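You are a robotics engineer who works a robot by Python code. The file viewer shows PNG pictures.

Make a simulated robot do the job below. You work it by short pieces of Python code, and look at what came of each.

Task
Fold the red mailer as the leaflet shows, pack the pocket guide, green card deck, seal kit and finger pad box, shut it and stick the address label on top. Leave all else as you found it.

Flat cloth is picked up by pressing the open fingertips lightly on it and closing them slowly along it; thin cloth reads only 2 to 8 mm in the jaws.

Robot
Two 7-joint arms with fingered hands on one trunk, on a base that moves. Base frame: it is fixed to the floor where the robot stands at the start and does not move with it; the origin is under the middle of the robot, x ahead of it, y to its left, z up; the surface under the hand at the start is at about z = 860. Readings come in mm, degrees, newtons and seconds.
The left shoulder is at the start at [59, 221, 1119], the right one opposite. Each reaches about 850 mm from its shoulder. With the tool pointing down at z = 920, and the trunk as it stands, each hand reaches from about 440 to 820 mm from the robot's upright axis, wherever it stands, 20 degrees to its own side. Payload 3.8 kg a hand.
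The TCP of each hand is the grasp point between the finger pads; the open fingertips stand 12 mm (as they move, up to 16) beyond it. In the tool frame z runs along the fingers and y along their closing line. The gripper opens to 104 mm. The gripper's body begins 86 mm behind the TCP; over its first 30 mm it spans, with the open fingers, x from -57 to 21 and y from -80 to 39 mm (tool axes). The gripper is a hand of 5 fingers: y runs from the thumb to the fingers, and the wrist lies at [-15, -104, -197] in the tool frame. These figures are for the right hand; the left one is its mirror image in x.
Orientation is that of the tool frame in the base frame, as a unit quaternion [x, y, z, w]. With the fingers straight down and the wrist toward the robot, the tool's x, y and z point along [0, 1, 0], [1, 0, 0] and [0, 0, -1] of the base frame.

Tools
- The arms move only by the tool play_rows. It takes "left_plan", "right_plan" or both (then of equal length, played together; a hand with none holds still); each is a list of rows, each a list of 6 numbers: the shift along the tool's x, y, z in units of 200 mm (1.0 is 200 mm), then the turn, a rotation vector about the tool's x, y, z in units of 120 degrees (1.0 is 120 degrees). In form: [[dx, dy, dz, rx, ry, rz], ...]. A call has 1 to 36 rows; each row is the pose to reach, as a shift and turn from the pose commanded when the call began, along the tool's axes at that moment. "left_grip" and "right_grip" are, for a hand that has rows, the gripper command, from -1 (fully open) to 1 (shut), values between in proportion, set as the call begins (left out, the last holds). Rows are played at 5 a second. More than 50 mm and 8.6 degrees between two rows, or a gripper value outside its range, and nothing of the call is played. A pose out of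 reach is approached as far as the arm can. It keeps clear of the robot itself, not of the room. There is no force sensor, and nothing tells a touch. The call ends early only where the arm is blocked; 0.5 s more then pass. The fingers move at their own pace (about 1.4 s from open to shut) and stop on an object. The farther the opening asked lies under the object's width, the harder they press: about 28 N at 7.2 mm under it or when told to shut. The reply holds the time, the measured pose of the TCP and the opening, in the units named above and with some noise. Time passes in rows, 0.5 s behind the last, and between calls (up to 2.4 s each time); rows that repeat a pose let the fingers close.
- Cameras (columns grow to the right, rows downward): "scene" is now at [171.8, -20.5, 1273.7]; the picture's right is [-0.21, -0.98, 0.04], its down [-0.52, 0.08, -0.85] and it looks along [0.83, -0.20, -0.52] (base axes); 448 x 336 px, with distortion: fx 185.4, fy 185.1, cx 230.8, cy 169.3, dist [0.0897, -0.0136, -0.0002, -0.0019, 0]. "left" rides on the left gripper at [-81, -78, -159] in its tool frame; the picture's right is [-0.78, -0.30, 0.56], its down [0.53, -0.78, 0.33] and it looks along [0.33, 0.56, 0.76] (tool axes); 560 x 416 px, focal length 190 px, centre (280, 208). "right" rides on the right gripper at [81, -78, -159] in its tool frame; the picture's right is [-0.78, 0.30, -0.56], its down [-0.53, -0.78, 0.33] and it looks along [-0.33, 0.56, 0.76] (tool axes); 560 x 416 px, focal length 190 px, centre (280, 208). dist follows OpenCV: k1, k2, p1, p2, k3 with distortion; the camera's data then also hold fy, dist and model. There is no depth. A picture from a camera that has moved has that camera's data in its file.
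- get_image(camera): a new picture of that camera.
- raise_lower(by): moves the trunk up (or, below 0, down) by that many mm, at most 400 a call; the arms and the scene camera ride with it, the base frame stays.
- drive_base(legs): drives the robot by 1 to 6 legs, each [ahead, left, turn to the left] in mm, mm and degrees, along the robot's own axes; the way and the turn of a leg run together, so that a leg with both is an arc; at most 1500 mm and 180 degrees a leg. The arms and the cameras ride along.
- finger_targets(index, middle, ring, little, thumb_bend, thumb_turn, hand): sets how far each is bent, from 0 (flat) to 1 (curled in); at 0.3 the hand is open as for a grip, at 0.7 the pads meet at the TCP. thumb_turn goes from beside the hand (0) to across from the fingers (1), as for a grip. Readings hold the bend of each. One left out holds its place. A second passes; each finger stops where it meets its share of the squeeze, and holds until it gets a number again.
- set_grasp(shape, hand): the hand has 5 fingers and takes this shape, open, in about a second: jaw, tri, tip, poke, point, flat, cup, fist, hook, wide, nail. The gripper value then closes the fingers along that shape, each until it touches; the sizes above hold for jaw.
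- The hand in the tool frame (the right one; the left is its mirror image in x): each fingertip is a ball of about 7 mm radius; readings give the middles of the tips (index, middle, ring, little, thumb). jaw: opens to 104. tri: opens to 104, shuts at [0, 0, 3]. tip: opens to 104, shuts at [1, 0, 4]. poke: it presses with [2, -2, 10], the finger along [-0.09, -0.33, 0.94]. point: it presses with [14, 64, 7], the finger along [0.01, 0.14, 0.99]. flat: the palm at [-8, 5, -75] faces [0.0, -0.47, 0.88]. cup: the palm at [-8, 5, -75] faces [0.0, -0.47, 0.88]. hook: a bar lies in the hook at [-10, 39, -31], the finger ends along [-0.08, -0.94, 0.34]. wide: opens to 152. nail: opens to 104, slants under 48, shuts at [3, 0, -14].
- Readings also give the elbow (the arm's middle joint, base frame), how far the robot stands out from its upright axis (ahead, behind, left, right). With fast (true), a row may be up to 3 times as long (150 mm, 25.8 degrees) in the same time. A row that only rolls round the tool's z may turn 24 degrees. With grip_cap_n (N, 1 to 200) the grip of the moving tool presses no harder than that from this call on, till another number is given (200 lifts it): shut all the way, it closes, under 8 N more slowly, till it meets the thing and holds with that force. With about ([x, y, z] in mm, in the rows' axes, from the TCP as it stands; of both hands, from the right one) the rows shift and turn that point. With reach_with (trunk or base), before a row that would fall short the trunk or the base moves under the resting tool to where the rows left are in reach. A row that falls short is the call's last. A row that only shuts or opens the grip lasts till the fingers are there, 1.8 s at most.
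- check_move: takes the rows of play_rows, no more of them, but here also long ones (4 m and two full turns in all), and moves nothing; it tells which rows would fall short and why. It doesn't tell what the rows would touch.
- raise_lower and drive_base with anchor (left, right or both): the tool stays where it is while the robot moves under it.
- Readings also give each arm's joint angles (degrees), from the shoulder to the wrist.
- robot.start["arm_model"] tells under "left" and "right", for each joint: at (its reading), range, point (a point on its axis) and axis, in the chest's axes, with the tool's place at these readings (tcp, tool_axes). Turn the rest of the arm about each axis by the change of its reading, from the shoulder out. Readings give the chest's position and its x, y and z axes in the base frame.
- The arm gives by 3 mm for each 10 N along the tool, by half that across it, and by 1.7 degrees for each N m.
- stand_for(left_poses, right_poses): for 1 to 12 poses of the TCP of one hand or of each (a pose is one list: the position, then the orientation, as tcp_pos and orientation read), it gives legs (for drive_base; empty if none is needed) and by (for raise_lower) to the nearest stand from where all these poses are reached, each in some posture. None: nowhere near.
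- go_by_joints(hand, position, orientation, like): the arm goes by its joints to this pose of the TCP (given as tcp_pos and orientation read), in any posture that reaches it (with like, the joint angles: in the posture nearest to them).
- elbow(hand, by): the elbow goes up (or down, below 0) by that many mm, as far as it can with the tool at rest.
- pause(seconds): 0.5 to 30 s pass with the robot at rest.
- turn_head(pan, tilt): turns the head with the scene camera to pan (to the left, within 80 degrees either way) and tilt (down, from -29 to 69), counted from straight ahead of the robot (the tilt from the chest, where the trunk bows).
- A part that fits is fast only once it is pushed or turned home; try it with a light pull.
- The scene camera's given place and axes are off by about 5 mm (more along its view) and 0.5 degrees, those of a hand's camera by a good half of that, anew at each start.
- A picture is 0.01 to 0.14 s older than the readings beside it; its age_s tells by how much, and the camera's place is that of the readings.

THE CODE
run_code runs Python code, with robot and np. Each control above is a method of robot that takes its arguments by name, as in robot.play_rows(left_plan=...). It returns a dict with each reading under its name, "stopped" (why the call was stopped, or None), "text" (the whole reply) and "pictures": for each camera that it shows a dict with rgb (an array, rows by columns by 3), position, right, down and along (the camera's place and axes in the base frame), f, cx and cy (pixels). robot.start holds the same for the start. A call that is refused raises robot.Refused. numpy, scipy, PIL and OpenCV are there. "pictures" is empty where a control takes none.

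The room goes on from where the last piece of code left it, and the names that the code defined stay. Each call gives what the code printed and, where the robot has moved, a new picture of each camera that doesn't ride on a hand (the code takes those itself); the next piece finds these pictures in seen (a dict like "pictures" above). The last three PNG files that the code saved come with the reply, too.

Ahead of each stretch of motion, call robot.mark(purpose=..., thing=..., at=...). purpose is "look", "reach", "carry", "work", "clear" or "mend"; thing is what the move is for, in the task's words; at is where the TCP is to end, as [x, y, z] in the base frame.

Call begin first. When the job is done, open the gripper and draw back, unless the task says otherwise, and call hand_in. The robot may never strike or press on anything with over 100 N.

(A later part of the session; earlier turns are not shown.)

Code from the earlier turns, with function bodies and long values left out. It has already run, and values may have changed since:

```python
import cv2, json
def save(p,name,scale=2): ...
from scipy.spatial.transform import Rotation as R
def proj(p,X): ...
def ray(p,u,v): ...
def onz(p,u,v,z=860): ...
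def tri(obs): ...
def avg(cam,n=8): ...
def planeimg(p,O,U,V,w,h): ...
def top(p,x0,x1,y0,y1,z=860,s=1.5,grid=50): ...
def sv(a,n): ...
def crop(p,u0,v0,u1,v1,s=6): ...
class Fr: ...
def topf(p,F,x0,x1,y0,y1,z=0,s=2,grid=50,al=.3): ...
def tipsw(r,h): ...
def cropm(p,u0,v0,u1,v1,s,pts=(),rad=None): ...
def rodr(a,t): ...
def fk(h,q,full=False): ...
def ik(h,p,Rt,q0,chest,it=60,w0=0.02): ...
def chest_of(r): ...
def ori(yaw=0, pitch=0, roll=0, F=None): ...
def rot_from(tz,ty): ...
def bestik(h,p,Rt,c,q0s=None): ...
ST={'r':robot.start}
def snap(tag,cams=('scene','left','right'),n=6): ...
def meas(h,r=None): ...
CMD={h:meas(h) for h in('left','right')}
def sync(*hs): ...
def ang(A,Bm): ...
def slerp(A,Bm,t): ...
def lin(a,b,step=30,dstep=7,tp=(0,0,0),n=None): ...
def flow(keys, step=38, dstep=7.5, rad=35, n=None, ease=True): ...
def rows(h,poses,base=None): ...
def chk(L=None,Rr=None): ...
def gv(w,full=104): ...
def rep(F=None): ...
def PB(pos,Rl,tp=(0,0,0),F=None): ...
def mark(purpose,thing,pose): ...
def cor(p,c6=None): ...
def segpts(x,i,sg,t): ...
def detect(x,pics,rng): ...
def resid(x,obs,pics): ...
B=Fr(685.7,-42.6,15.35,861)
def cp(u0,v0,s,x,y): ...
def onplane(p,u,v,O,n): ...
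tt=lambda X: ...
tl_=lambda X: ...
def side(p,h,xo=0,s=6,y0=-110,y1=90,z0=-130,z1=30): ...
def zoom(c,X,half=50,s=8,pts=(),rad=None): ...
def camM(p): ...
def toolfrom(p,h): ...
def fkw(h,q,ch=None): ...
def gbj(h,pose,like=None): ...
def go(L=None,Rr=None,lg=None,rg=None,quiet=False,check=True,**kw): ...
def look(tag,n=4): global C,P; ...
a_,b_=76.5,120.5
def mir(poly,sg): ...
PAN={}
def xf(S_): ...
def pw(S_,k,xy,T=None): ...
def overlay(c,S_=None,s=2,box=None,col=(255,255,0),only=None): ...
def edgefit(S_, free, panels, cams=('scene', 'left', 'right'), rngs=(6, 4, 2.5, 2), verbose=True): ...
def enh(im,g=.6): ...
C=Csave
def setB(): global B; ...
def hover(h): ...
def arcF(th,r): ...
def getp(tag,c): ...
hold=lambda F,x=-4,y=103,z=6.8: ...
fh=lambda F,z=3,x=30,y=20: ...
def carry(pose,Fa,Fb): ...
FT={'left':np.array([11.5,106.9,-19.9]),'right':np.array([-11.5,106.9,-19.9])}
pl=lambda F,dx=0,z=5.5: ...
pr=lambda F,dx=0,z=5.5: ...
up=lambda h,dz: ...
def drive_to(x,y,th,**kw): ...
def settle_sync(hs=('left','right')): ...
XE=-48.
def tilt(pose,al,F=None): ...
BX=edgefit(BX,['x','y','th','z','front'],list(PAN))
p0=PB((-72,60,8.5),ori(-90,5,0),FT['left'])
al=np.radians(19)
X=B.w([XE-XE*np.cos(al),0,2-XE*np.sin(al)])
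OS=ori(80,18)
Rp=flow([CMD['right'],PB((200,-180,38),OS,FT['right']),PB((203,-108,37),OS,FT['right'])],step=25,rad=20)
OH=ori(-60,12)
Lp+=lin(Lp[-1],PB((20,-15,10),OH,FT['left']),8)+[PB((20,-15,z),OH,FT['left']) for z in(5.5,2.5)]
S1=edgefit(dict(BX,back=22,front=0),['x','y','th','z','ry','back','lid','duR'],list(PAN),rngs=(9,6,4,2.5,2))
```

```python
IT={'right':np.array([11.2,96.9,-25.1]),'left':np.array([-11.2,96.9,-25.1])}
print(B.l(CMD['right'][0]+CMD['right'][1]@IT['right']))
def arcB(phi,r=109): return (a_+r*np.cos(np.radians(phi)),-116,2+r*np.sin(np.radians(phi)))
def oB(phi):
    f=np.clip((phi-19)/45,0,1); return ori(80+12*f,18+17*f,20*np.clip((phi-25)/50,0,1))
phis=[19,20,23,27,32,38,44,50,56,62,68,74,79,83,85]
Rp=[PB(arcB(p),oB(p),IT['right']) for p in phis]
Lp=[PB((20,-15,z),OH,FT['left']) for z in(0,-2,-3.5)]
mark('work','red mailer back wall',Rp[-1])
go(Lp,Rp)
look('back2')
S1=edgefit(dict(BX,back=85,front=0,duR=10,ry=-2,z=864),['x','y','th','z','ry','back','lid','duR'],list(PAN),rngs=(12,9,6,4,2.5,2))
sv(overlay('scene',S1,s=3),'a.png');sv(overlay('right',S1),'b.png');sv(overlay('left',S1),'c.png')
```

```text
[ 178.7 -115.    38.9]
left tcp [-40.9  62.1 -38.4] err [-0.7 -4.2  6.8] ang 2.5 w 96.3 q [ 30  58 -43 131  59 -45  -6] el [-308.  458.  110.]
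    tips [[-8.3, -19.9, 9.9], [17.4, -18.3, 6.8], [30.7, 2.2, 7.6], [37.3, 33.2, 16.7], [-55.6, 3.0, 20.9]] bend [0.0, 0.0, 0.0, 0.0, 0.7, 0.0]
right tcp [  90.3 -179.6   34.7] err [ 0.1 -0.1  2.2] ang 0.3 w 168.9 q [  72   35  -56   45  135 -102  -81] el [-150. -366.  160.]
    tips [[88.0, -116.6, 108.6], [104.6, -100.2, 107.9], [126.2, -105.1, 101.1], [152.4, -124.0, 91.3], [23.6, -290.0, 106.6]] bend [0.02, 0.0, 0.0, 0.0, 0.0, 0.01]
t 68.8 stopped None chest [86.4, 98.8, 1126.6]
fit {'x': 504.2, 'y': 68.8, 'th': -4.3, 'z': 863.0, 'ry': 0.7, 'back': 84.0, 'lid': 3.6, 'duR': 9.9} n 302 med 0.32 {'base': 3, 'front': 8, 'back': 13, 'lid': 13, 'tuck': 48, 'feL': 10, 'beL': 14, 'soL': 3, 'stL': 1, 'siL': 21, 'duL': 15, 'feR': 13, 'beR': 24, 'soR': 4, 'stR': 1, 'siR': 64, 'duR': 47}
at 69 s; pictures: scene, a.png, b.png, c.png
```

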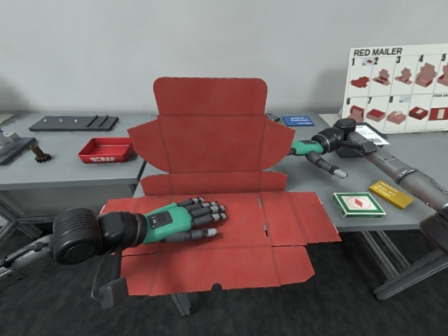

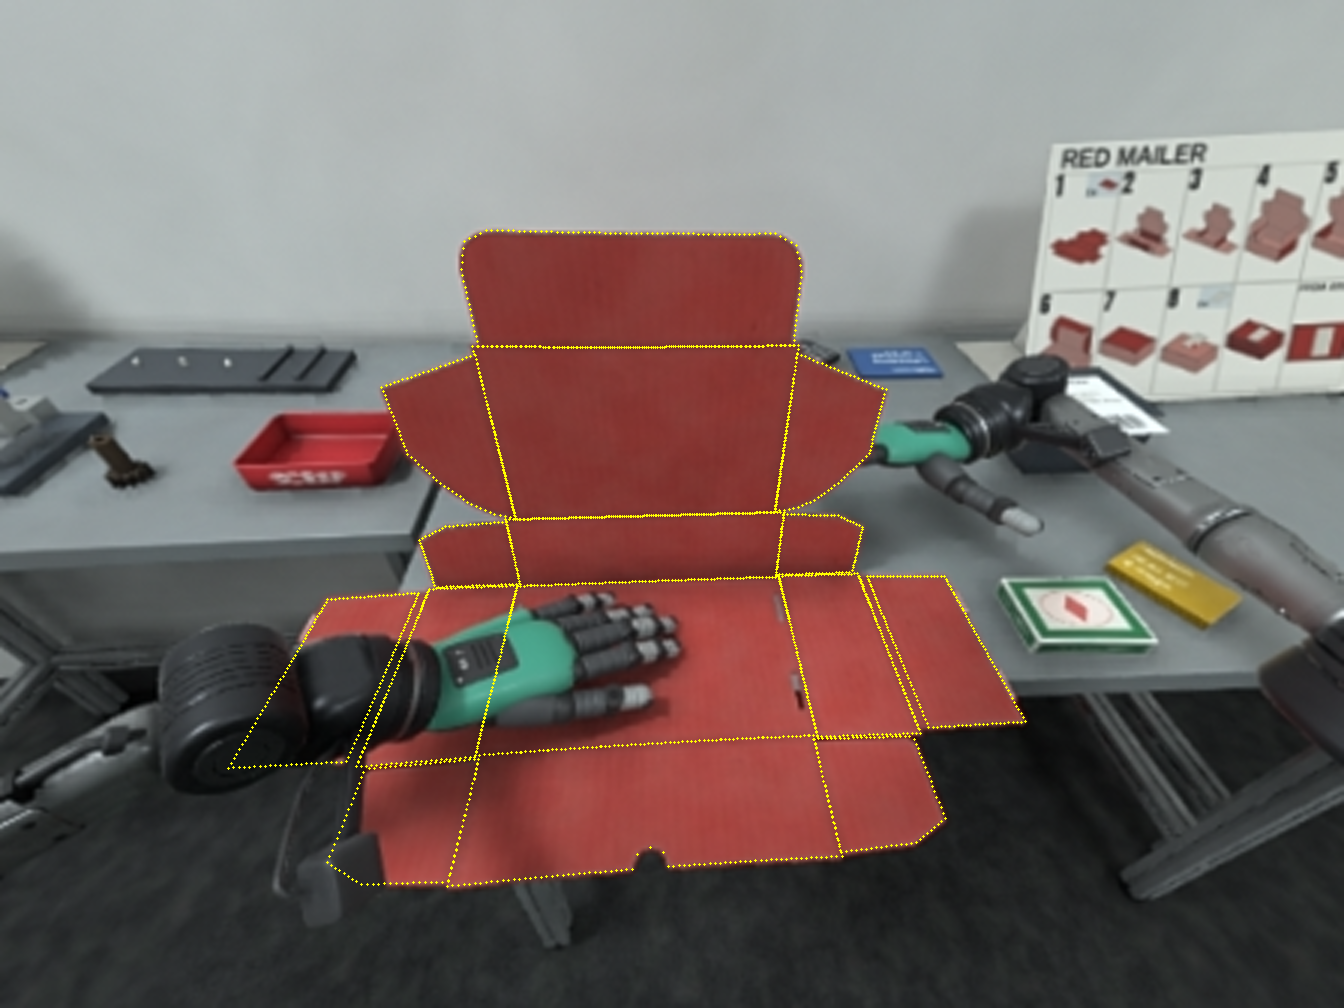

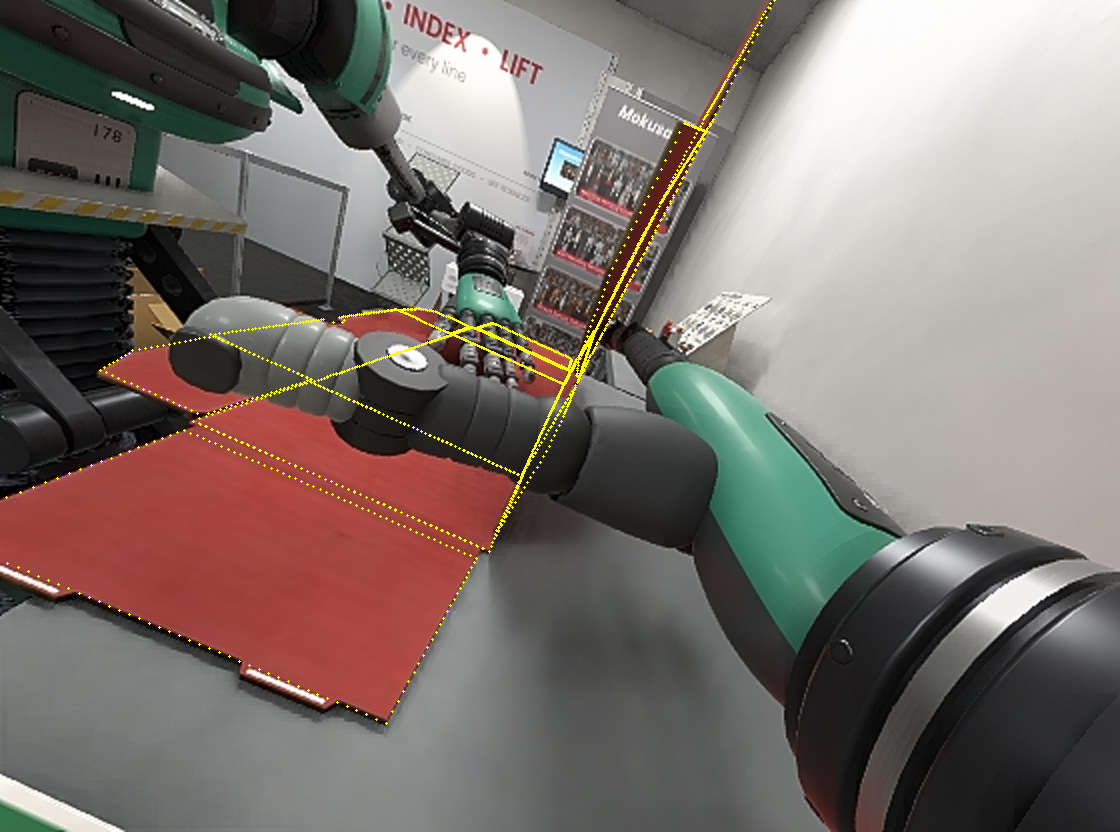

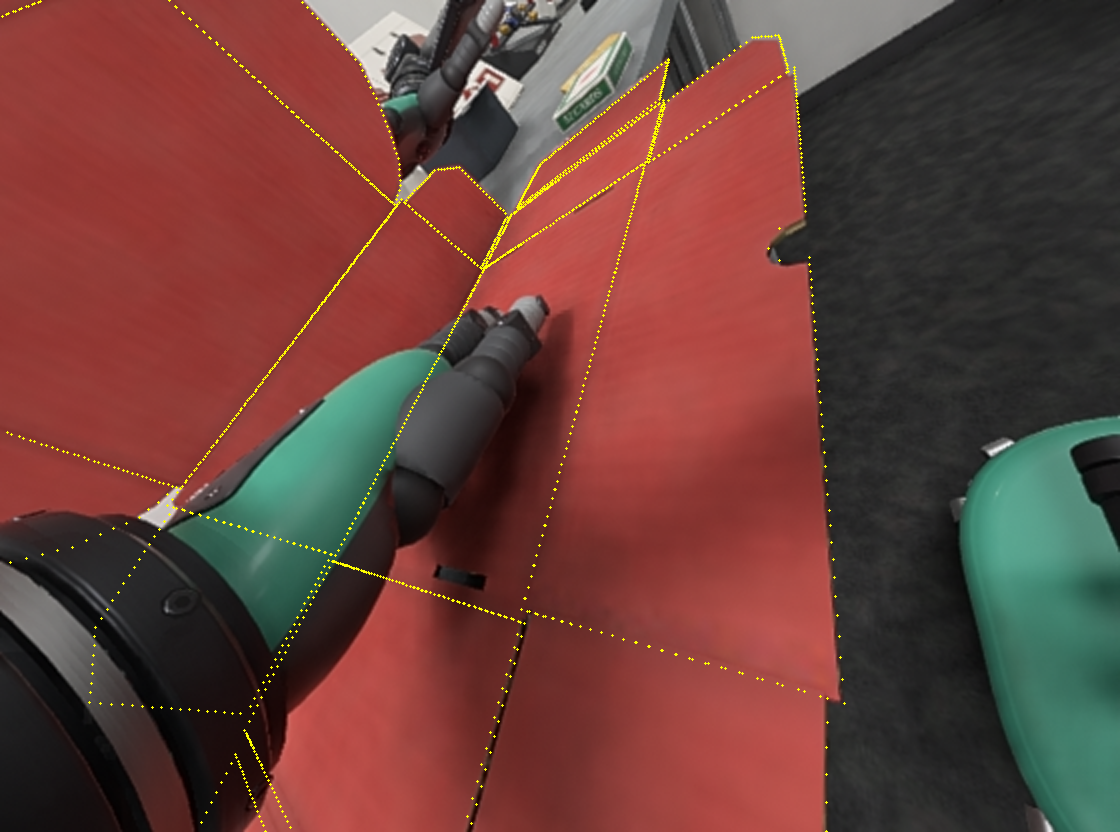

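```python
def arcB(phi,r=108): return (71+r*np.cos(np.radians(phi)),-116,2+r*np.sin(np.radians(phi)))
Rp=[PB(arcB(p),oB(85),IT['right']) for p in (85,91,97,103,108,112,114)]
mark('work','red mailer back wall',Rp[-1])
go(None,Rp)
look('back3')
S1=edgefit(dict(S1,back=115),['x','y','th','z','ry','back','lid','duR'],list(PAN),rngs=(12,9,6,4,2.5,2))
sv(overlay('scene',S1,s=3),'a.png')
Rp=[PB(arcB(p),oB(85),IT['right']) for p in (111,104,96,88,81,77)]
go(None,Rp)
look('back4')
S2=edgefit(dict(S1,back=88,lid=0,duR=3),['x','y','th','z','ry','back','lid','duR'],list(PAN),rngs=(12,9,6,4,2.5,2))
sv(overlay('scene',S2,s=3),'b.png');sv(overlay('right',S2),'c.png')
```

```text
left tcp [-40.5  63.6 -38.1] err [-0.3 -2.6  7.1] ang 2.3 w 96.3 q [ 30  58 -43 131  60 -45  -6] el [-308.  461.  110.]
    tips [[-7.7, -18.5, 10.0], [16.9, -17.9, 8.9], [31.3, 2.3, 10.8], [37.9, 34.6, 16.7], [-55.0, 4.5, 21.2]] bend [0.0, 0.0, 0.0, 0.0, 0.7, 0.0]
right tcp [  30.8 -179.8   23. ] err [-0.4 -0.3  0.4] ang 0.3 w 169.9 q [ 61  47 -52  69 138 -93 -77] el [-205. -418.  138.]
    tips [[29.1, -116.0, 100.6], [45.1, -100.4, 96.2], [66.7, -105.3, 89.4], [93.0, -124.3, 79.6], [-35.9, -290.2, 94.9]] bend [0.0, 0.0, 0.0, 0.0, 0.0, 0.01]
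t 70.7 stopped None chest [86.5, 99.1, 1126.6]
fit {'x': 503.9, 'y': 68.9, 'th': -4.1, 'z': 862.3, 'ry': 0.5, 'back': 114.7, 'lid': 4.4, 'duR': 10.3} n 349 med 0.38 {'base': 4, 'front': 13, 'back': 21, 'lid': 50, 'tuck': 33, 'feL': 7, 'beL': 8, 'soL': 16, 'stL': 0, 'siL': 22, 'duL': 27, 'feR': 8, 'beR': 18, 'soR': 5, 'stR': 1, 'siR': 76, 'duR': 40}
left tcp [-40.8  63.6 -37.7] err [-0.6 -2.7  7.5] ang 2.4 w 96.3 q [ 30  58 -43 131  60 -45  -6] el [-308.  461.  110.]
    tips [[-8.0, -18.4, 10.5], [17.6, -17.0, 8.4], [32.0, 2.4, 12.2], [37.6, 34.7, 17.2], [-55.3, 4.6, 21.7]] bend [0.0, 0.0, 0.0, 0.0, 0.7, 0.0]
right tcp [  98.4 -179.9   30.4] err [-1.1 -0.3  1.2] ang 0.4 w 168.7 q [  74   31  -53   38  132 -105  -82] el [-138. -353.  162.]
    tips [[93.4, -117.1, 107.5], [112.1, -100.3, 103.7], [133.7, -105.2, 96.9], [160.1, -124.1, 87.3], [31.7, -290.3, 102.1]] bend [0.0, 0.0, 0.0, 0.0, 0.0, 0.01]
t 73.4 stopped None chest [86.2, 99.3, 1126.6]
fit {'x': 505.3, 'y': 68.5, 'th': -4.3, 'z': 863.2, 'ry': -0.1, 'back': 86.0, 'lid': -2.0, 'duR': -0.2} n 298 med 0.28 {'base': 5, 'front': 11, 'back': 17, 'lid': 9, 'tuck': 48, 'feL': 9, 'beL': 16, 'soL': 2, 'stL': 1, 'siL': 21, 'duL': 15, 'feR': 14, 'beR': 21, 'soR': 4, 'stR': 2, 'siR': 68, 'duR': 35}
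at 73 s; pictures: scene, a.png, b.png, c.png
```

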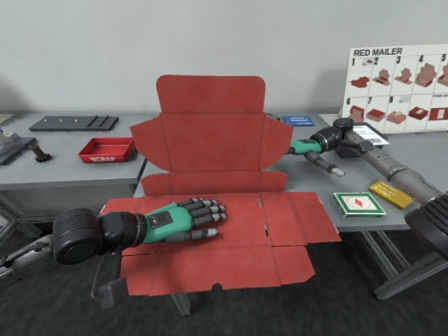

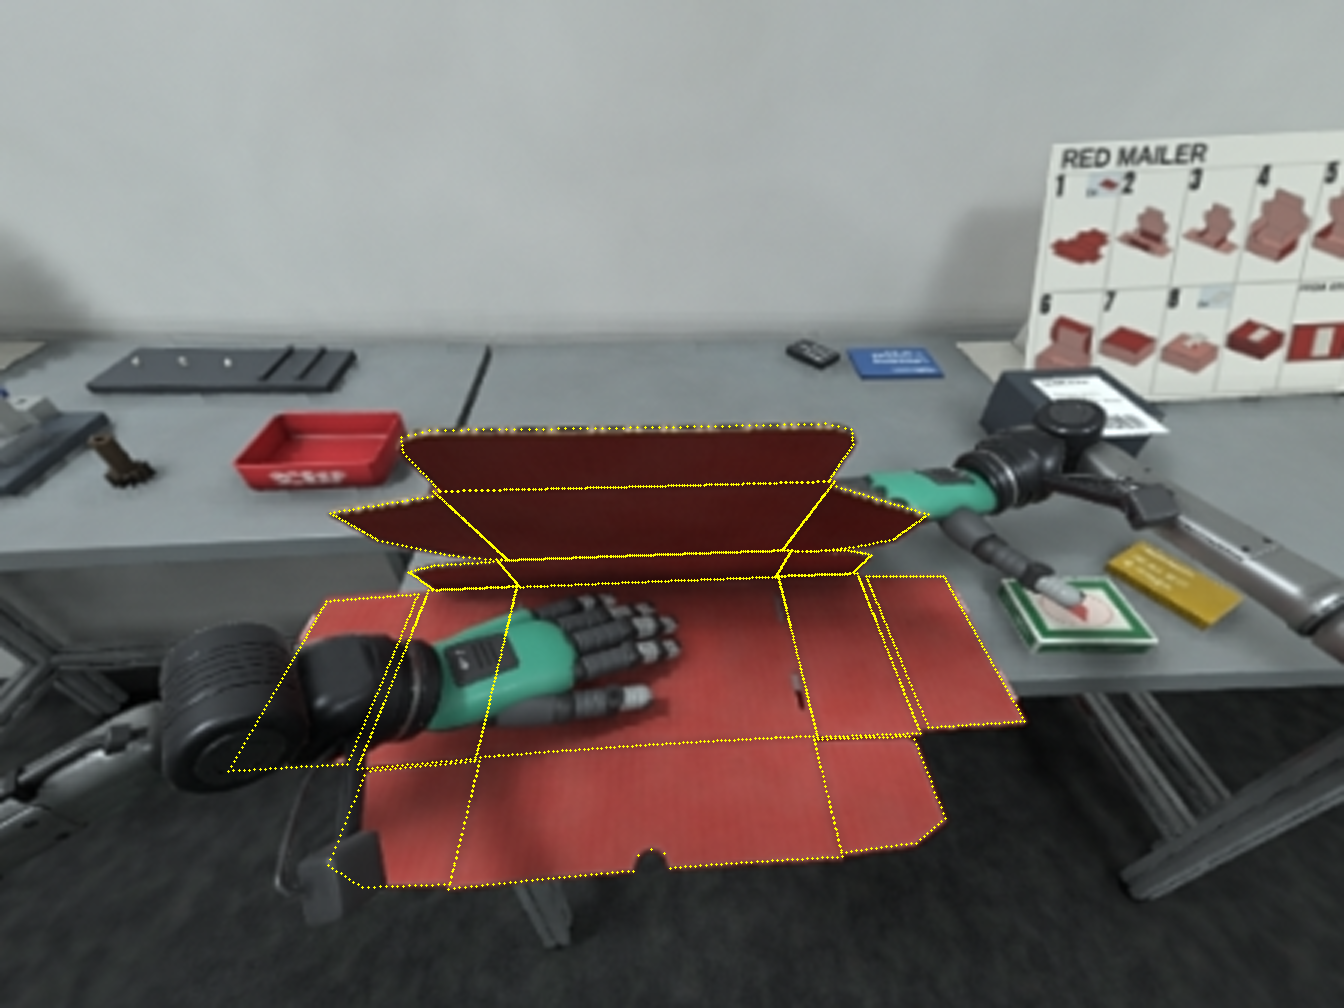

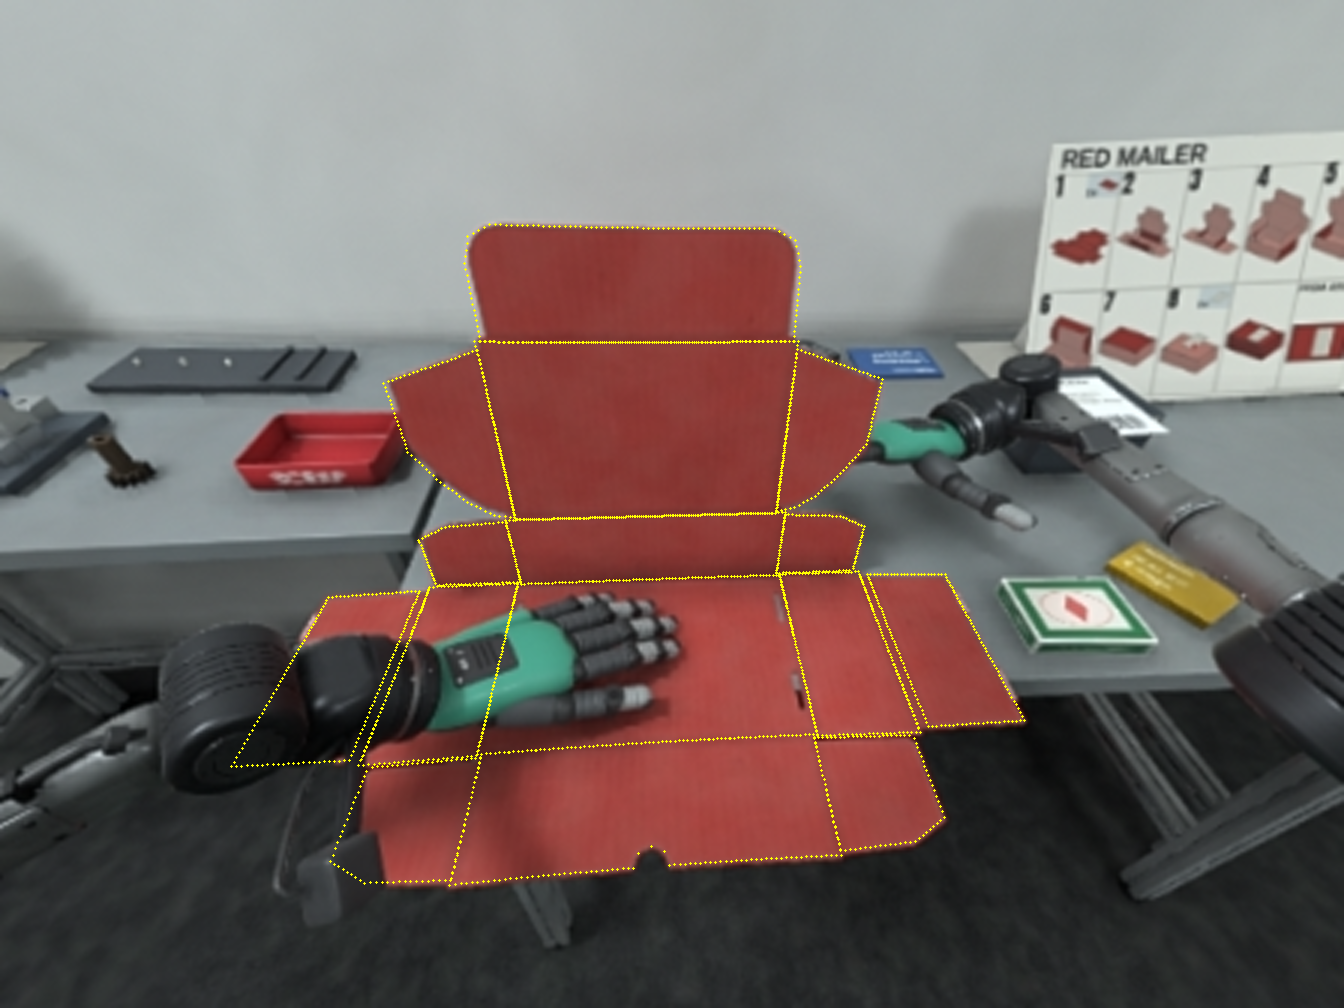

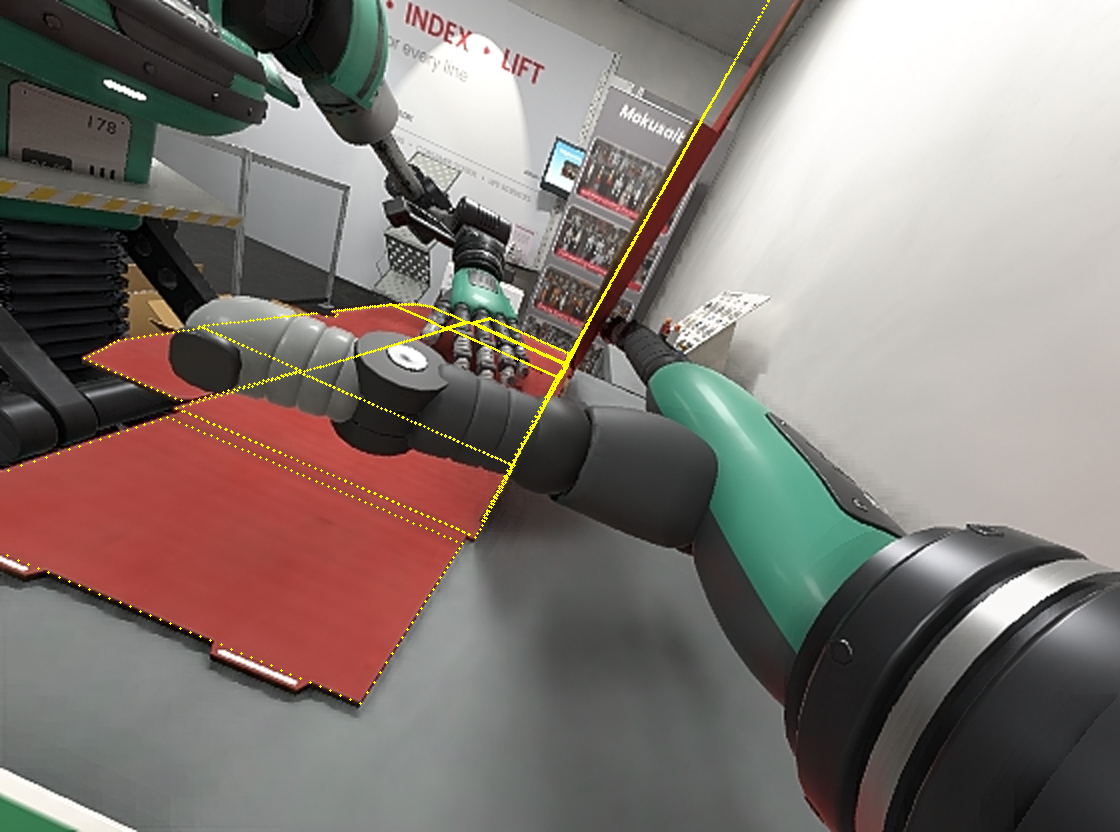

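```python
S2=edgefit(dict(S2,back=81,lid=1,duR=3),['x','y','th','z','back','lid','duR'],list(PAN),rngs=(4,2.5,2))
sv(overlay('right',S2,s=5,box=(240,0,440,220)),'c.png')
sv(overlay('left',S2),'b.png')
```

```text
fit {'x': 504.4, 'y': 68.7, 'th': -4.1, 'z': 862.5, 'back': 80.3, 'lid': 1.5, 'duR': 9.4} n 313 med 0.37 {'base': 5, 'front': 9, 'back': 9, 'lid': 15, 'tuck': 50, 'feL': 9, 'beL': 16, 'soL': 2, 'stL': 1, 'siL': 20, 'duL': 15, 'feR': 15, 'beR': 26, 'soR': 4, 'stR': 1, 'siR': 67, 'duR': 49}
at 73 s; pictures: c.png, b.png
```

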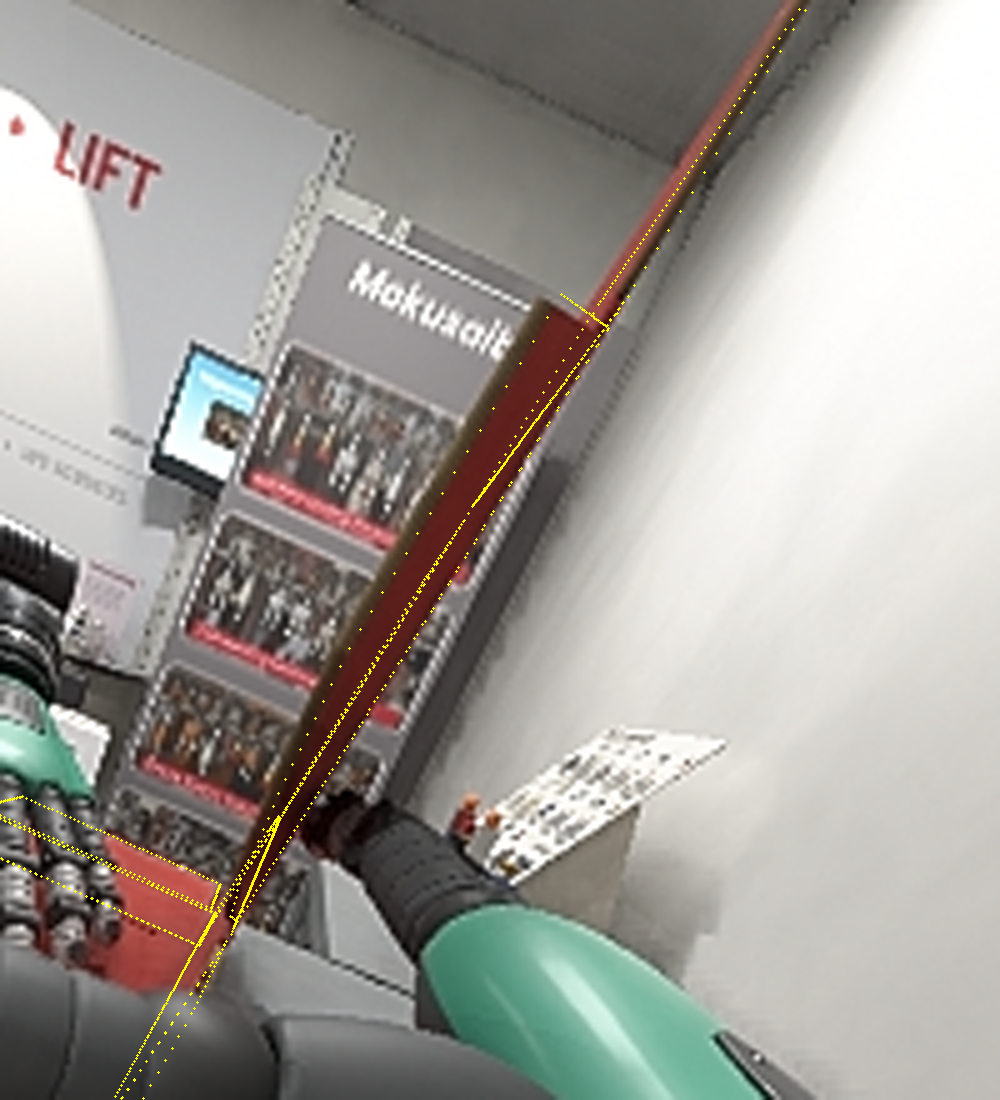

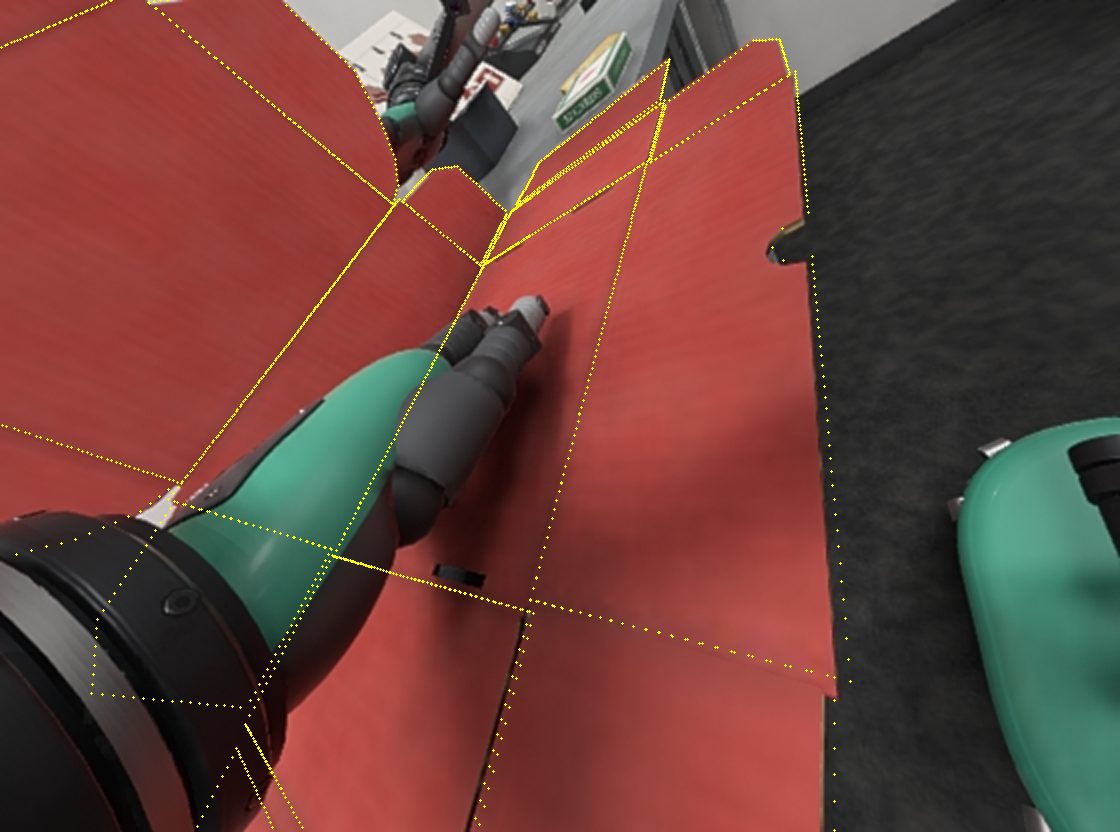

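```python
BX=dict(S2,ry=0.,z=862.4);setB()
MCP=np.array([[5,28.5,-78.7],[-12,32,-78],[-29,28,-79],[-45,20,-80.]]);FL=np.array([87,95,89,72.])
def finger_pts(m,tip,L):
    d=tip-m; D=np.linalg.norm(d); l=L*np.array([.525,.285,.19])
    def chain(b): 
        a=np.array([0,b,1.75*b]); return np.cumsum(np.c_[l*np.cos(a),l*np.sin(a)],0)
    bs=np.linspace(0,1.9,60); b=bs[np.argmin([abs(np.linalg.norm(chain(b)[-1])-D) for b in bs])]
    c=chain(b); e1=d/D; e2=np.cross([1.,0,0],e1); e2/=np.linalg.norm(e2)
    a=-np.arctan2(c[-1,1],c[-1,0]); c=c@np.array([[np.cos(a),np.sin(a)],[-np.sin(a),np.cos(a)]])
    J=[m]+[m+x*e1+y*e2 for x,y in c[:-1]]+[tip]; return J
def handmodel(h,tips=None):
    tips=np.array(ST['r'][h+'_fingertips'] if tips is None else tips,float); sx=np.array([1 if h=='right' else -1,1,1]); tips=tips*sx
    S_=[]
    def cap(a,b,r0,r1,nm):
        n=max(2,int(np.linalg.norm(np.subtract(b,a))/6)+1)
        for t in np.linspace(0,1,n): S_.append((*(np.array(a)*(1-t)+np.array(b)*t),r0+(r1-r0)*t,nm))
    for i,nm in enumerate(('index','middle','ring','little')):
        J=finger_pts(MCP[i],tips[i],FL[i])
        cap(J[0],J[1],9,8.5,nm+'1');cap(J[1],J[2],8.5,7.5,nm+'2');cap(J[2],J[3],7.5,7,nm+'3')
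    cm=np.array([9,-29,-94.]); d=tips[4]-cm; D=np.linalg.norm(d)
    if D>96: ip=cm+d*(D-23)/D
    else:
        e2=np.cross([1.,0,0],d/D);e2/=np.linalg.norm(e2); x=(D*D+78**2-23**2)/(2*D); ip=cm+d/D*x+e2*np.sqrt(max(0,78**2-x*x))
    mp=cm+(ip-cm)*.6
    cap(cm,mp,17,14,'thumb1');cap(mp,ip,11,10,'thumb2');cap(ip,tips[4],9,8,'thumb3')
    for x0,x1 in((7,0),(-9,-10),(-25,-20),(-43,-30)): cap((x0,18,-88),(x1,-45,-128),14,16,'palm')
    cap((-15,-62,-147),(-15,-85,-165),33,36,'flange');cap((-15,-104,-197),(-15,-104,-197),52,52,'wrist')
    cap((20,-85,-165),(81,-82,-165),7,7,'camarm');cap((84,-84,-167),(84,-84,-167),26,26,'cam')
    return np.array([s[:3] for s in S_])*sx,np.array([s[3] for s in S_]),[s[4] for s in S_]
def polydist(Q,poly):
    poly=np.array(poly,float); A=poly; Bq=np.roll(poly,-1,0); e=Bq-A
    t=np.clip(((Q[:,None,:2]-A)*e).sum(-1)/(e*e).sum(-1),0,1); d=np.linalg.norm(Q[:,None,:2]-A-t[...,None]*e,axis=-1).min(1)
    x,y=Q[:,0:1],Q[:,1:2]; cr=((A[:,1]>y)!=(Bq[:,1]>y))&(x<e[:,0]*(y-A[:,1])/np.where(e[:,1]==0,1e-9,e[:,1])+A[:,0])
    d[cr.sum(1)%2==1]=0; return np.hypot(d,Q[:,2]+1)-1
def clear(h,pose,S_,hm=None,lim=12,skip=()):
    X,r,nm=hm or handmodel(h); X=pose[0]+X@pose[1].T; T=xf(S_); out={}
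    for k in PAN:
        if k in skip: continue
        d=polydist((X-T[k][1])@T[k][0],PAN[k][3])-r; i=np.argmin(d)
        if d[i]<lim: out[k]=(nm[i],round(float(d[i])))
    on=X[:,0]+r*.7>459+.054*X[:,1]; on&=X[:,1]-r*.7<290
    d=np.where(on,X[:,2]-r-860,999); i=np.argmin(d)
    if d[i]<lim: out['table']=(nm[i],round(float(d[i])))
    return out
def handgap(pl,pr,hl=None,hr=None):
    X,r,n=hl or handmodel('left');Y,s,m=hr or handmodel('right')
    d=np.linalg.norm((pl[0]+X@pl[1].T)[:,None]-(pr[0]+Y@pr[1].T)[None],axis=-1)-r[:,None]-s[None]; i,j=np.unravel_index(d.argmin(),d.shape); return n[i],m[j],round(float(d[i,j]))
def drawhand(im,c,h,s):
    X,r,nm=handmodel(h);p,Rm=meas(h);X=p+X@Rm.T;q=C[c]
    for x,rr in zip(X,r):
        z=(x-q['position'])@q['along']
        if z>40: u,v=(proj(q,x)+.5)*s; cv2.circle(im,(int(u),int(v)),int(s*q['f']*rr/z),(0,255,255),1)
    return im
for b in(115,120,124,128): print(b,clear('left',meas('left'),dict(BX,back=b,lid=4),lim=25))
im=overlay('scene',s=3);drawhand(im,'scene','left',3);drawhand(im,'scene','right',3);sv(im,'a.png')
```

```text
115 {'base': ('middle3', -1), 'front': ('thumb1', 22), 'back': ('little3', 17), 'table': ('middle3', 1)}
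120 {'base': ('middle3', -1), 'front': ('thumb1', 22), 'back': ('little3', 15), 'table': ('middle3', 1)}
124 {'base': ('middle3', -1), 'front': ('thumb1', 22), 'back': ('little3', 12), 'lid': ('little1', 21), 'duL': ('wrist', 20), 'table': ('middle3', 1)}
128 {'base': ('middle3', -1), 'front': ('thumb1', 22), 'back': ('little2', 10), 'lid': ('palm', 15), 'duL': ('wrist', 7), 'table': ('middle3', 1)}
at 73 s; pictures: a.png
```

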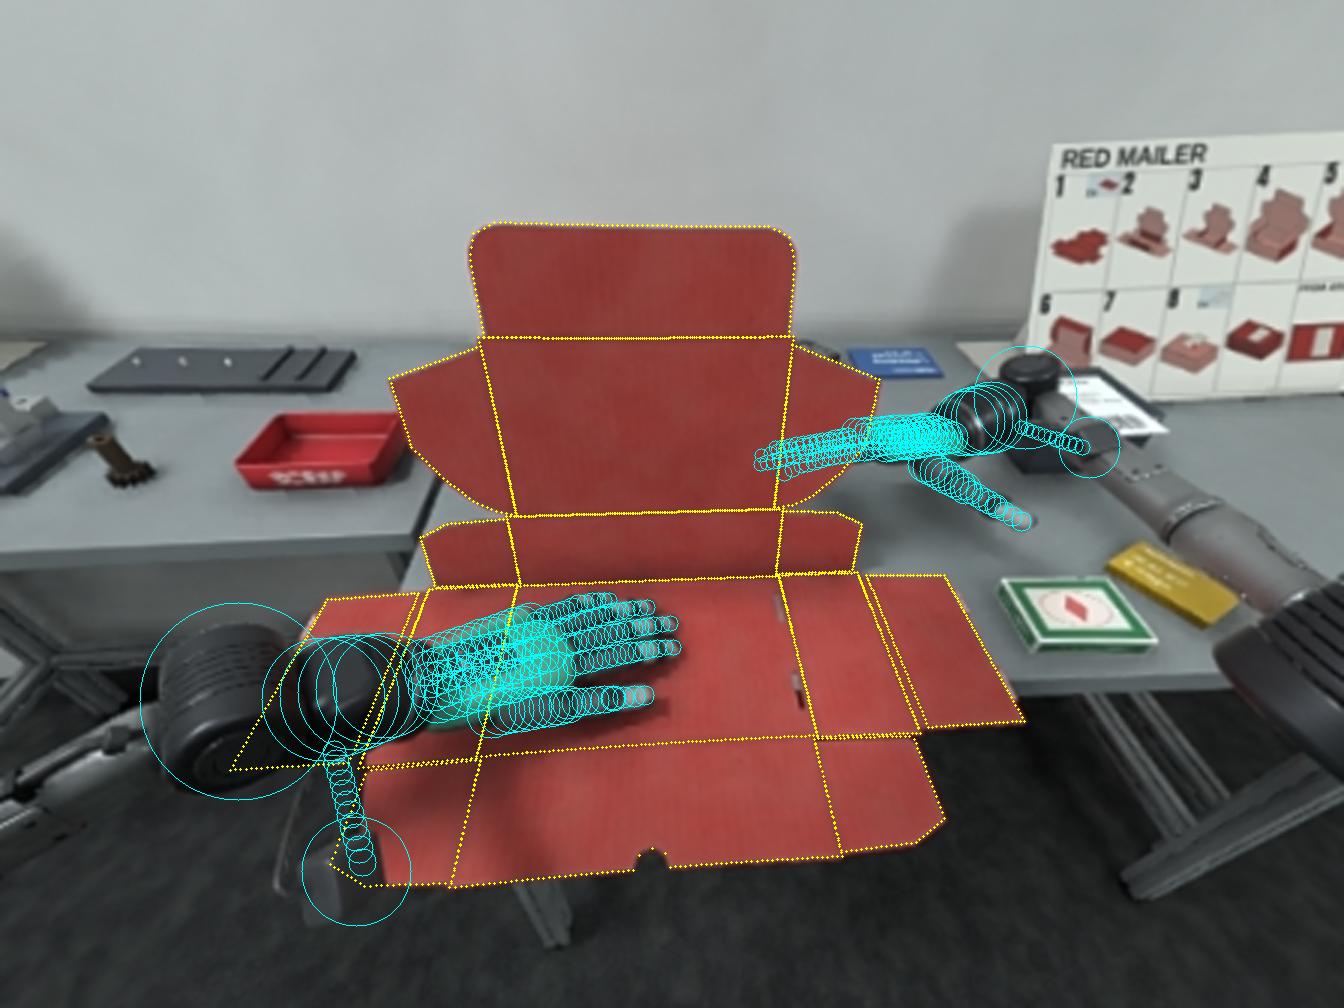

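```python
def fo(head,slope,roll=0):
    return R.from_euler('ZYX',[head,slope,roll],degrees=True).as_matrix()@ori(0,41,0)
def arcB(phi,r=108,y=-116): return (a_+r*np.cos(np.radians(phi)),y,2+r*np.sin(np.radians(phi)))
O1=B.R.T@CMD['right'][1]
Rp=[PB(arcB(p),O1,IT['right']) for p in (82,91,101,110,117,122,125,125.5,124,118,109,99)]
Rp+=flow([Rp[-1],PB(arcB(84,108,-135),O1,IT['right']),PB((98,-215,105),fo(88,14,15),IT['right'])],step=25,rad=15,ease=False)
mark('work','red mailer back wall',Rp[7])
go(None,Rp)
look('back5')
BX=edgefit(dict(BX,back=90,lid=1,duR=9),['x','y','th','z','back','lid','duR'],list(PAN),rngs=(6,4,2.5,2));setB()
sv(overlay('scene',s=3),'a.png');sv(overlay('right'),'c.png')
```

```text
left tcp [-35.7  64.1 -37.8] err [-1.  -2.5  7.4] ang 2.4 w 96.3 q [ 31  59 -44 132  60 -45  -5] el [-300.  458.  111.]
    tips [[-2.8, -17.8, 10.4], [22.6, -15.4, 7.6], [36.0, 3.1, 10.4], [42.6, 35.4, 17.2], [-50.2, 5.0, 21.6]] bend [0.0, 0.0, 0.0, 0.0, 0.7, 0.0]
right tcp [  83.7 -289.2   38. ] err [-1.1  0.3 -0.6] ang 0.1 w 168.3 q [ 66  56 -51  62 134 -91 -74] el [-216. -451.  170.]
    tips [[96.1, -214.9, 104.7], [119.1, -205.5, 98.1], [138.5, -217.3, 93.5], [158.4, -244.3, 88.6], [-12.6, -362.4, 122.6]] bend [0.0, 0.0, 0.0, 0.0, 0.0, 0.01]
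t 77.6 stopped None chest [87.9, 97.0, 1124.4]
fit {'x': 505.1, 'y': 68.9, 'th': -4.1, 'z': 863.0, 'back': 83.6, 'lid': -2.1, 'duR': 9.2} n 349 med 0.33 {'base': 7, 'front': 8, 'back': 3, 'lid': 14, 'tuck': 59, 'feL': 12, 'beL': 19, 'soL': 3, 'stL': 1, 'siL': 19, 'duL': 34, 'feR': 14, 'beR': 34, 'soR': 3, 'stR': 1, 'siR': 71, 'duR': 47}
at 78 s; pictures: scene, a.png, c.png
```

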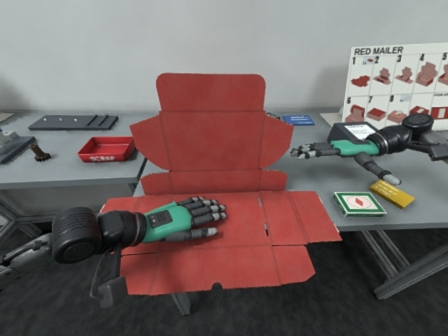

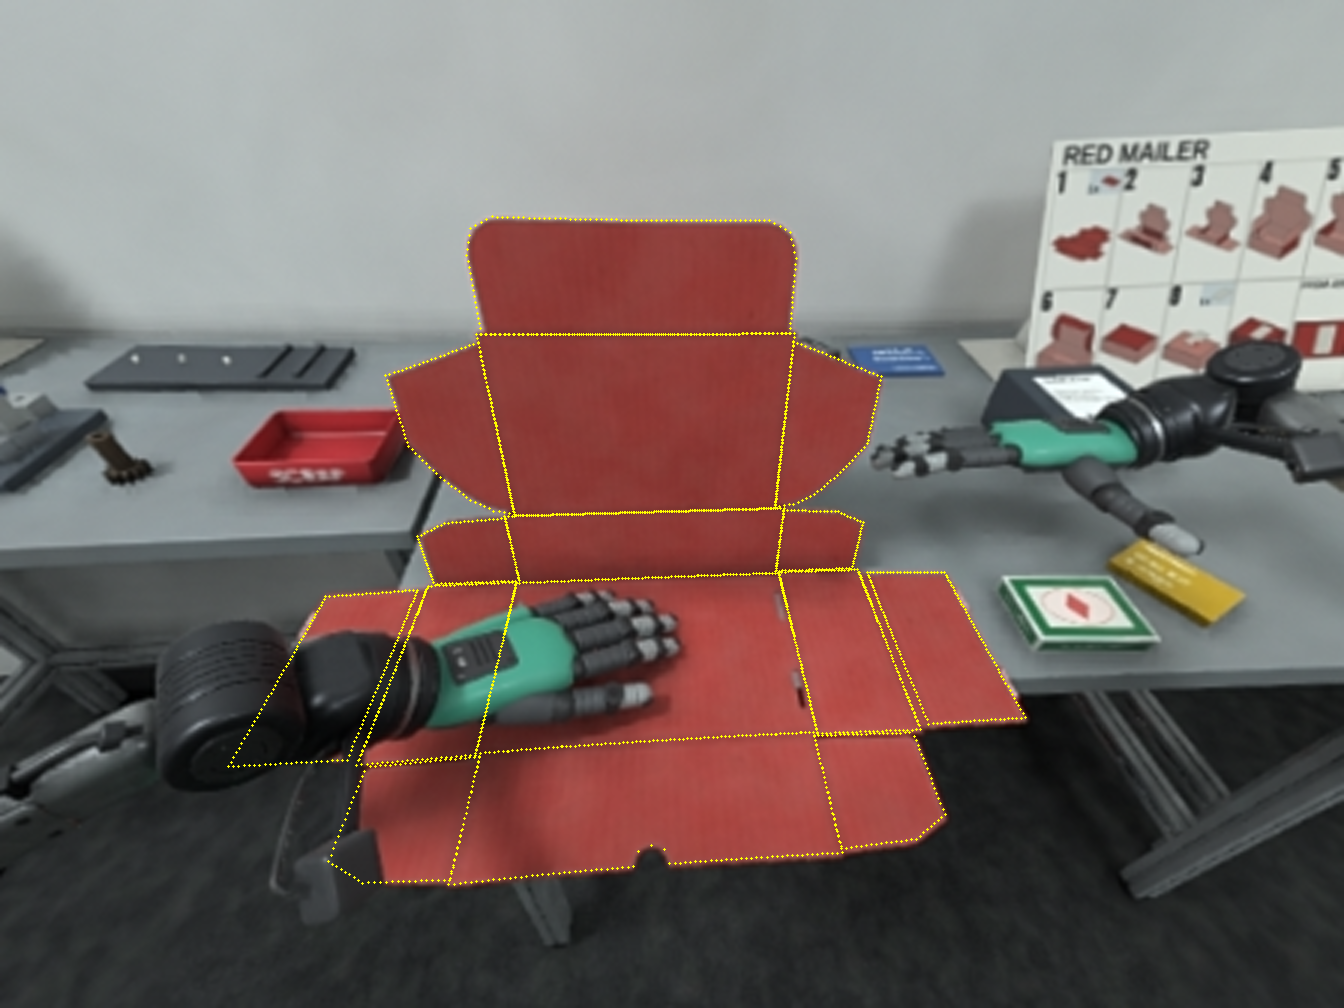

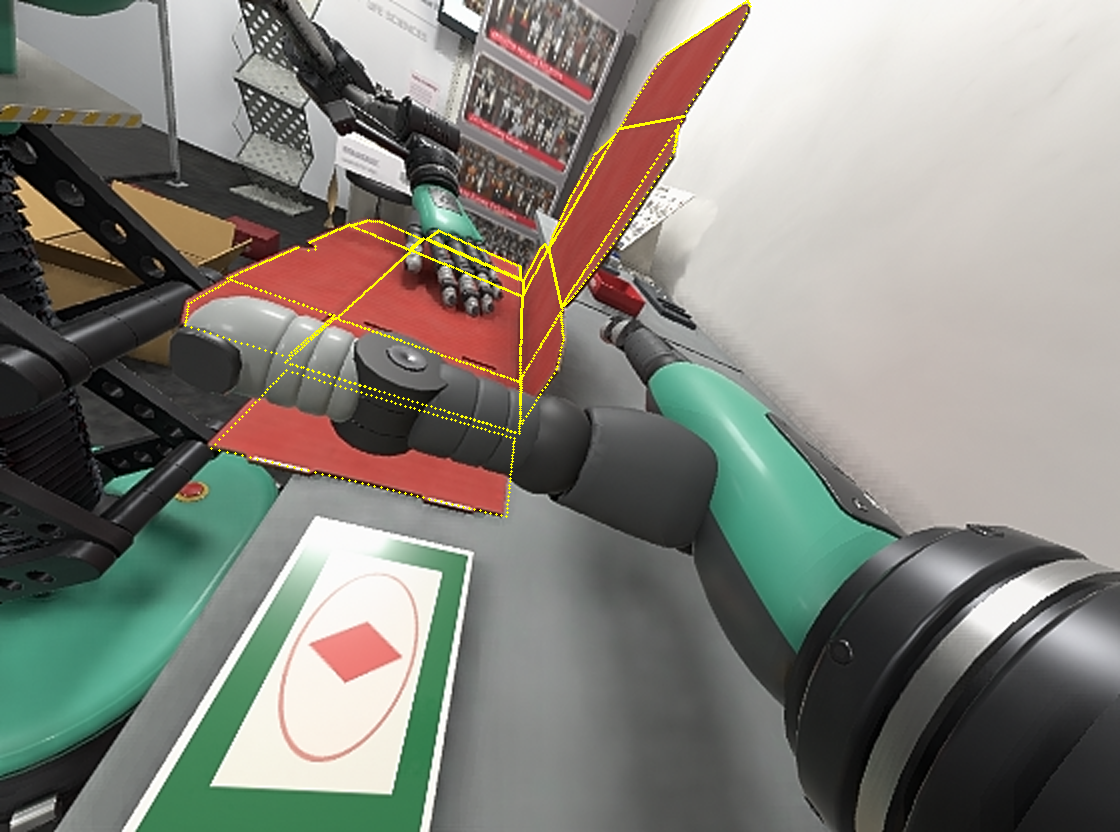

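```python
RB=Fr(*ST['r']['robot x, y, heading'],z=0)
X,e=tri([(getp('back4','right'),243/2,226/2),(getp('back5','right'),140/2,120/2)]);print('platform corner',RB.l(X),e)
def kids(k): return [k]+[x for c in PAN if PAN[c][0]==k for x in kids(c)]
def pushang(h,pose,S_,k,hm,lo=0,hi=170):
    X,r,nm=hm; X=pose[0]+X@pose[1].T; last=None
    for a in np.arange(hi,lo-1,-1.):
        T=xf(dict(S_,**{k:a}))
        for kk in kids(k):
            d=polydist((X-T[kk][1])@T[kk][0],PAN[kk][3])-r; i=np.argmin(d)
            if d[i]<0: return a+1,kk,nm[i],((X[i]-T[kk][1])@T[kk][0])[:2].round().tolist()
    return lo,None,None,None
hmR=handmodel('right')
tipsL=np.array(ST['r']['right_fingertips'])*[-1,1,1]; hmL=handmodel('left',tipsL)
def frontpose(phi,r=61,y=-25):
    f=np.clip(phi/125,0,1)
    return PB((-a_-r*np.cos(np.radians(phi)),y,2+r*np.sin(np.radians(phi))),fo(70-8*f,6+20*f,38+30*f),FT['right'])
holdF=PB((-3,52,3),fo(-101,27,0),FT['left'])
for phi in(-20,-8,10,30,50,70,90,110,127):
    p=frontpose(phi); a=pushang('right',p,BX,'front',hmR,-10,150)
    print(phi,a,clear('right',p,dict(BX,front=a[0]),hmR,8,skip=('front',)),handgap(holdF,p,hmL,hmR),'cam',RB.l(p[0]+p[1]@[84,-84,-167]).round(),'wr',RB.l(p[0]+p[1]@[-15,-104,-197]).round())
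print(clear('left',holdF,dict(BX,front=136),hmL,15))
pre=PB((-185,-70,-15),fo(70,6,38),FT['right'])
Rp=flow([CMD['right'],PB((-120,-200,90),fo(80,12,25),FT['right']),PB((-190,-110,45),fo(74,8,35),FT['right']),pre,frontpose(-20)],rad=25)
chk(None,Rp+[frontpose(p) for p in range(-8,128,12)])
```

```text
platform corner [ 54.6 158.2 867.9] [array([ 0.2, -0.4]), array([-0.1,  0.5])]
-20 (np.float64(0.0), 'front', 'index3', [-156.0, -27.0]) {} ('index3', 'middle3', 132) cam [ 145. -216.  914.] wr [ 210. -283.  864.]
-8 (np.float64(5.0), 'front', 'index3', [-159.0, -27.0]) {} ('index3', 'middle3', 133) cam [ 142. -216.  926.] wr [ 207. -283.  876.]
10 (np.float64(19.0), 'front', 'middle2', [-152.0, -60.0]) {} ('index3', 'middle3', 132) cam [ 143. -212.  955.] wr [ 204. -281.  903.]
30 (np.float64(38.0), 'front', 'middle3', [-137.0, -24.0]) {} ('index3', 'middle3', 129) cam [ 153. -205.  994.] wr [ 206. -277.  938.]
50 (np.float64(58.0), 'front', 'middle3', [-137.0, -24.0]) {} ('index3', 'middle3', 123) cam [ 170. -197. 1029.] wr [ 215. -271.  970.]
70 (np.float64(79.0), 'front', 'ring3', [-121.0, -42.0]) {} ('index3', 'middle3', 116) cam [ 193. -188. 1057.] wr [ 229. -265.  995.]
90 (np.float64(103.0), 'front', 'ring3', [-122.0, -42.0]) {} ('index3', 'middle3', 107) cam [ 220. -178. 1077.] wr [ 246. -258. 1014.]
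110 (np.float64(126.0), 'front', 'ring3', [-122.0, -43.0]) {} ('middle3', 'middle3', 95) cam [ 249. -168. 1089.] wr [ 264. -251. 1025.]
127 (np.float64(149.0), 'front', 'little3', [-108.0, -73.0]) {} ('middle3', 'middle3', 84) cam [ 271. -161. 1091.] wr [ 278. -244. 1027.]
{'base': ('middle3', -7), 'feL': ('palm', 11), 'table': ('middle3', -5)}
CHECK right hand would fall short: row 20, 21, 22, 23, 24, 25, 26, 27, 28 (row 20: joint 4 at its end (1 is at the shoulder); short by 10.0 mm and 2.0 degrees; the last pose is in reach with the trunk moved by 50.0 mm; with reach_with the robot looks for a place from which the rows are in reach)
right fingertips at the last pose, as now bent (base frame): [[449.0, 52.0, 938.0], [459.0, 47.0, 915.0], [456.0, 30.0, 900.0], [442.0, 1.0, 890.0], [328.0, 4.0, 1067.0]]
at 78 s; pictures: scene
```

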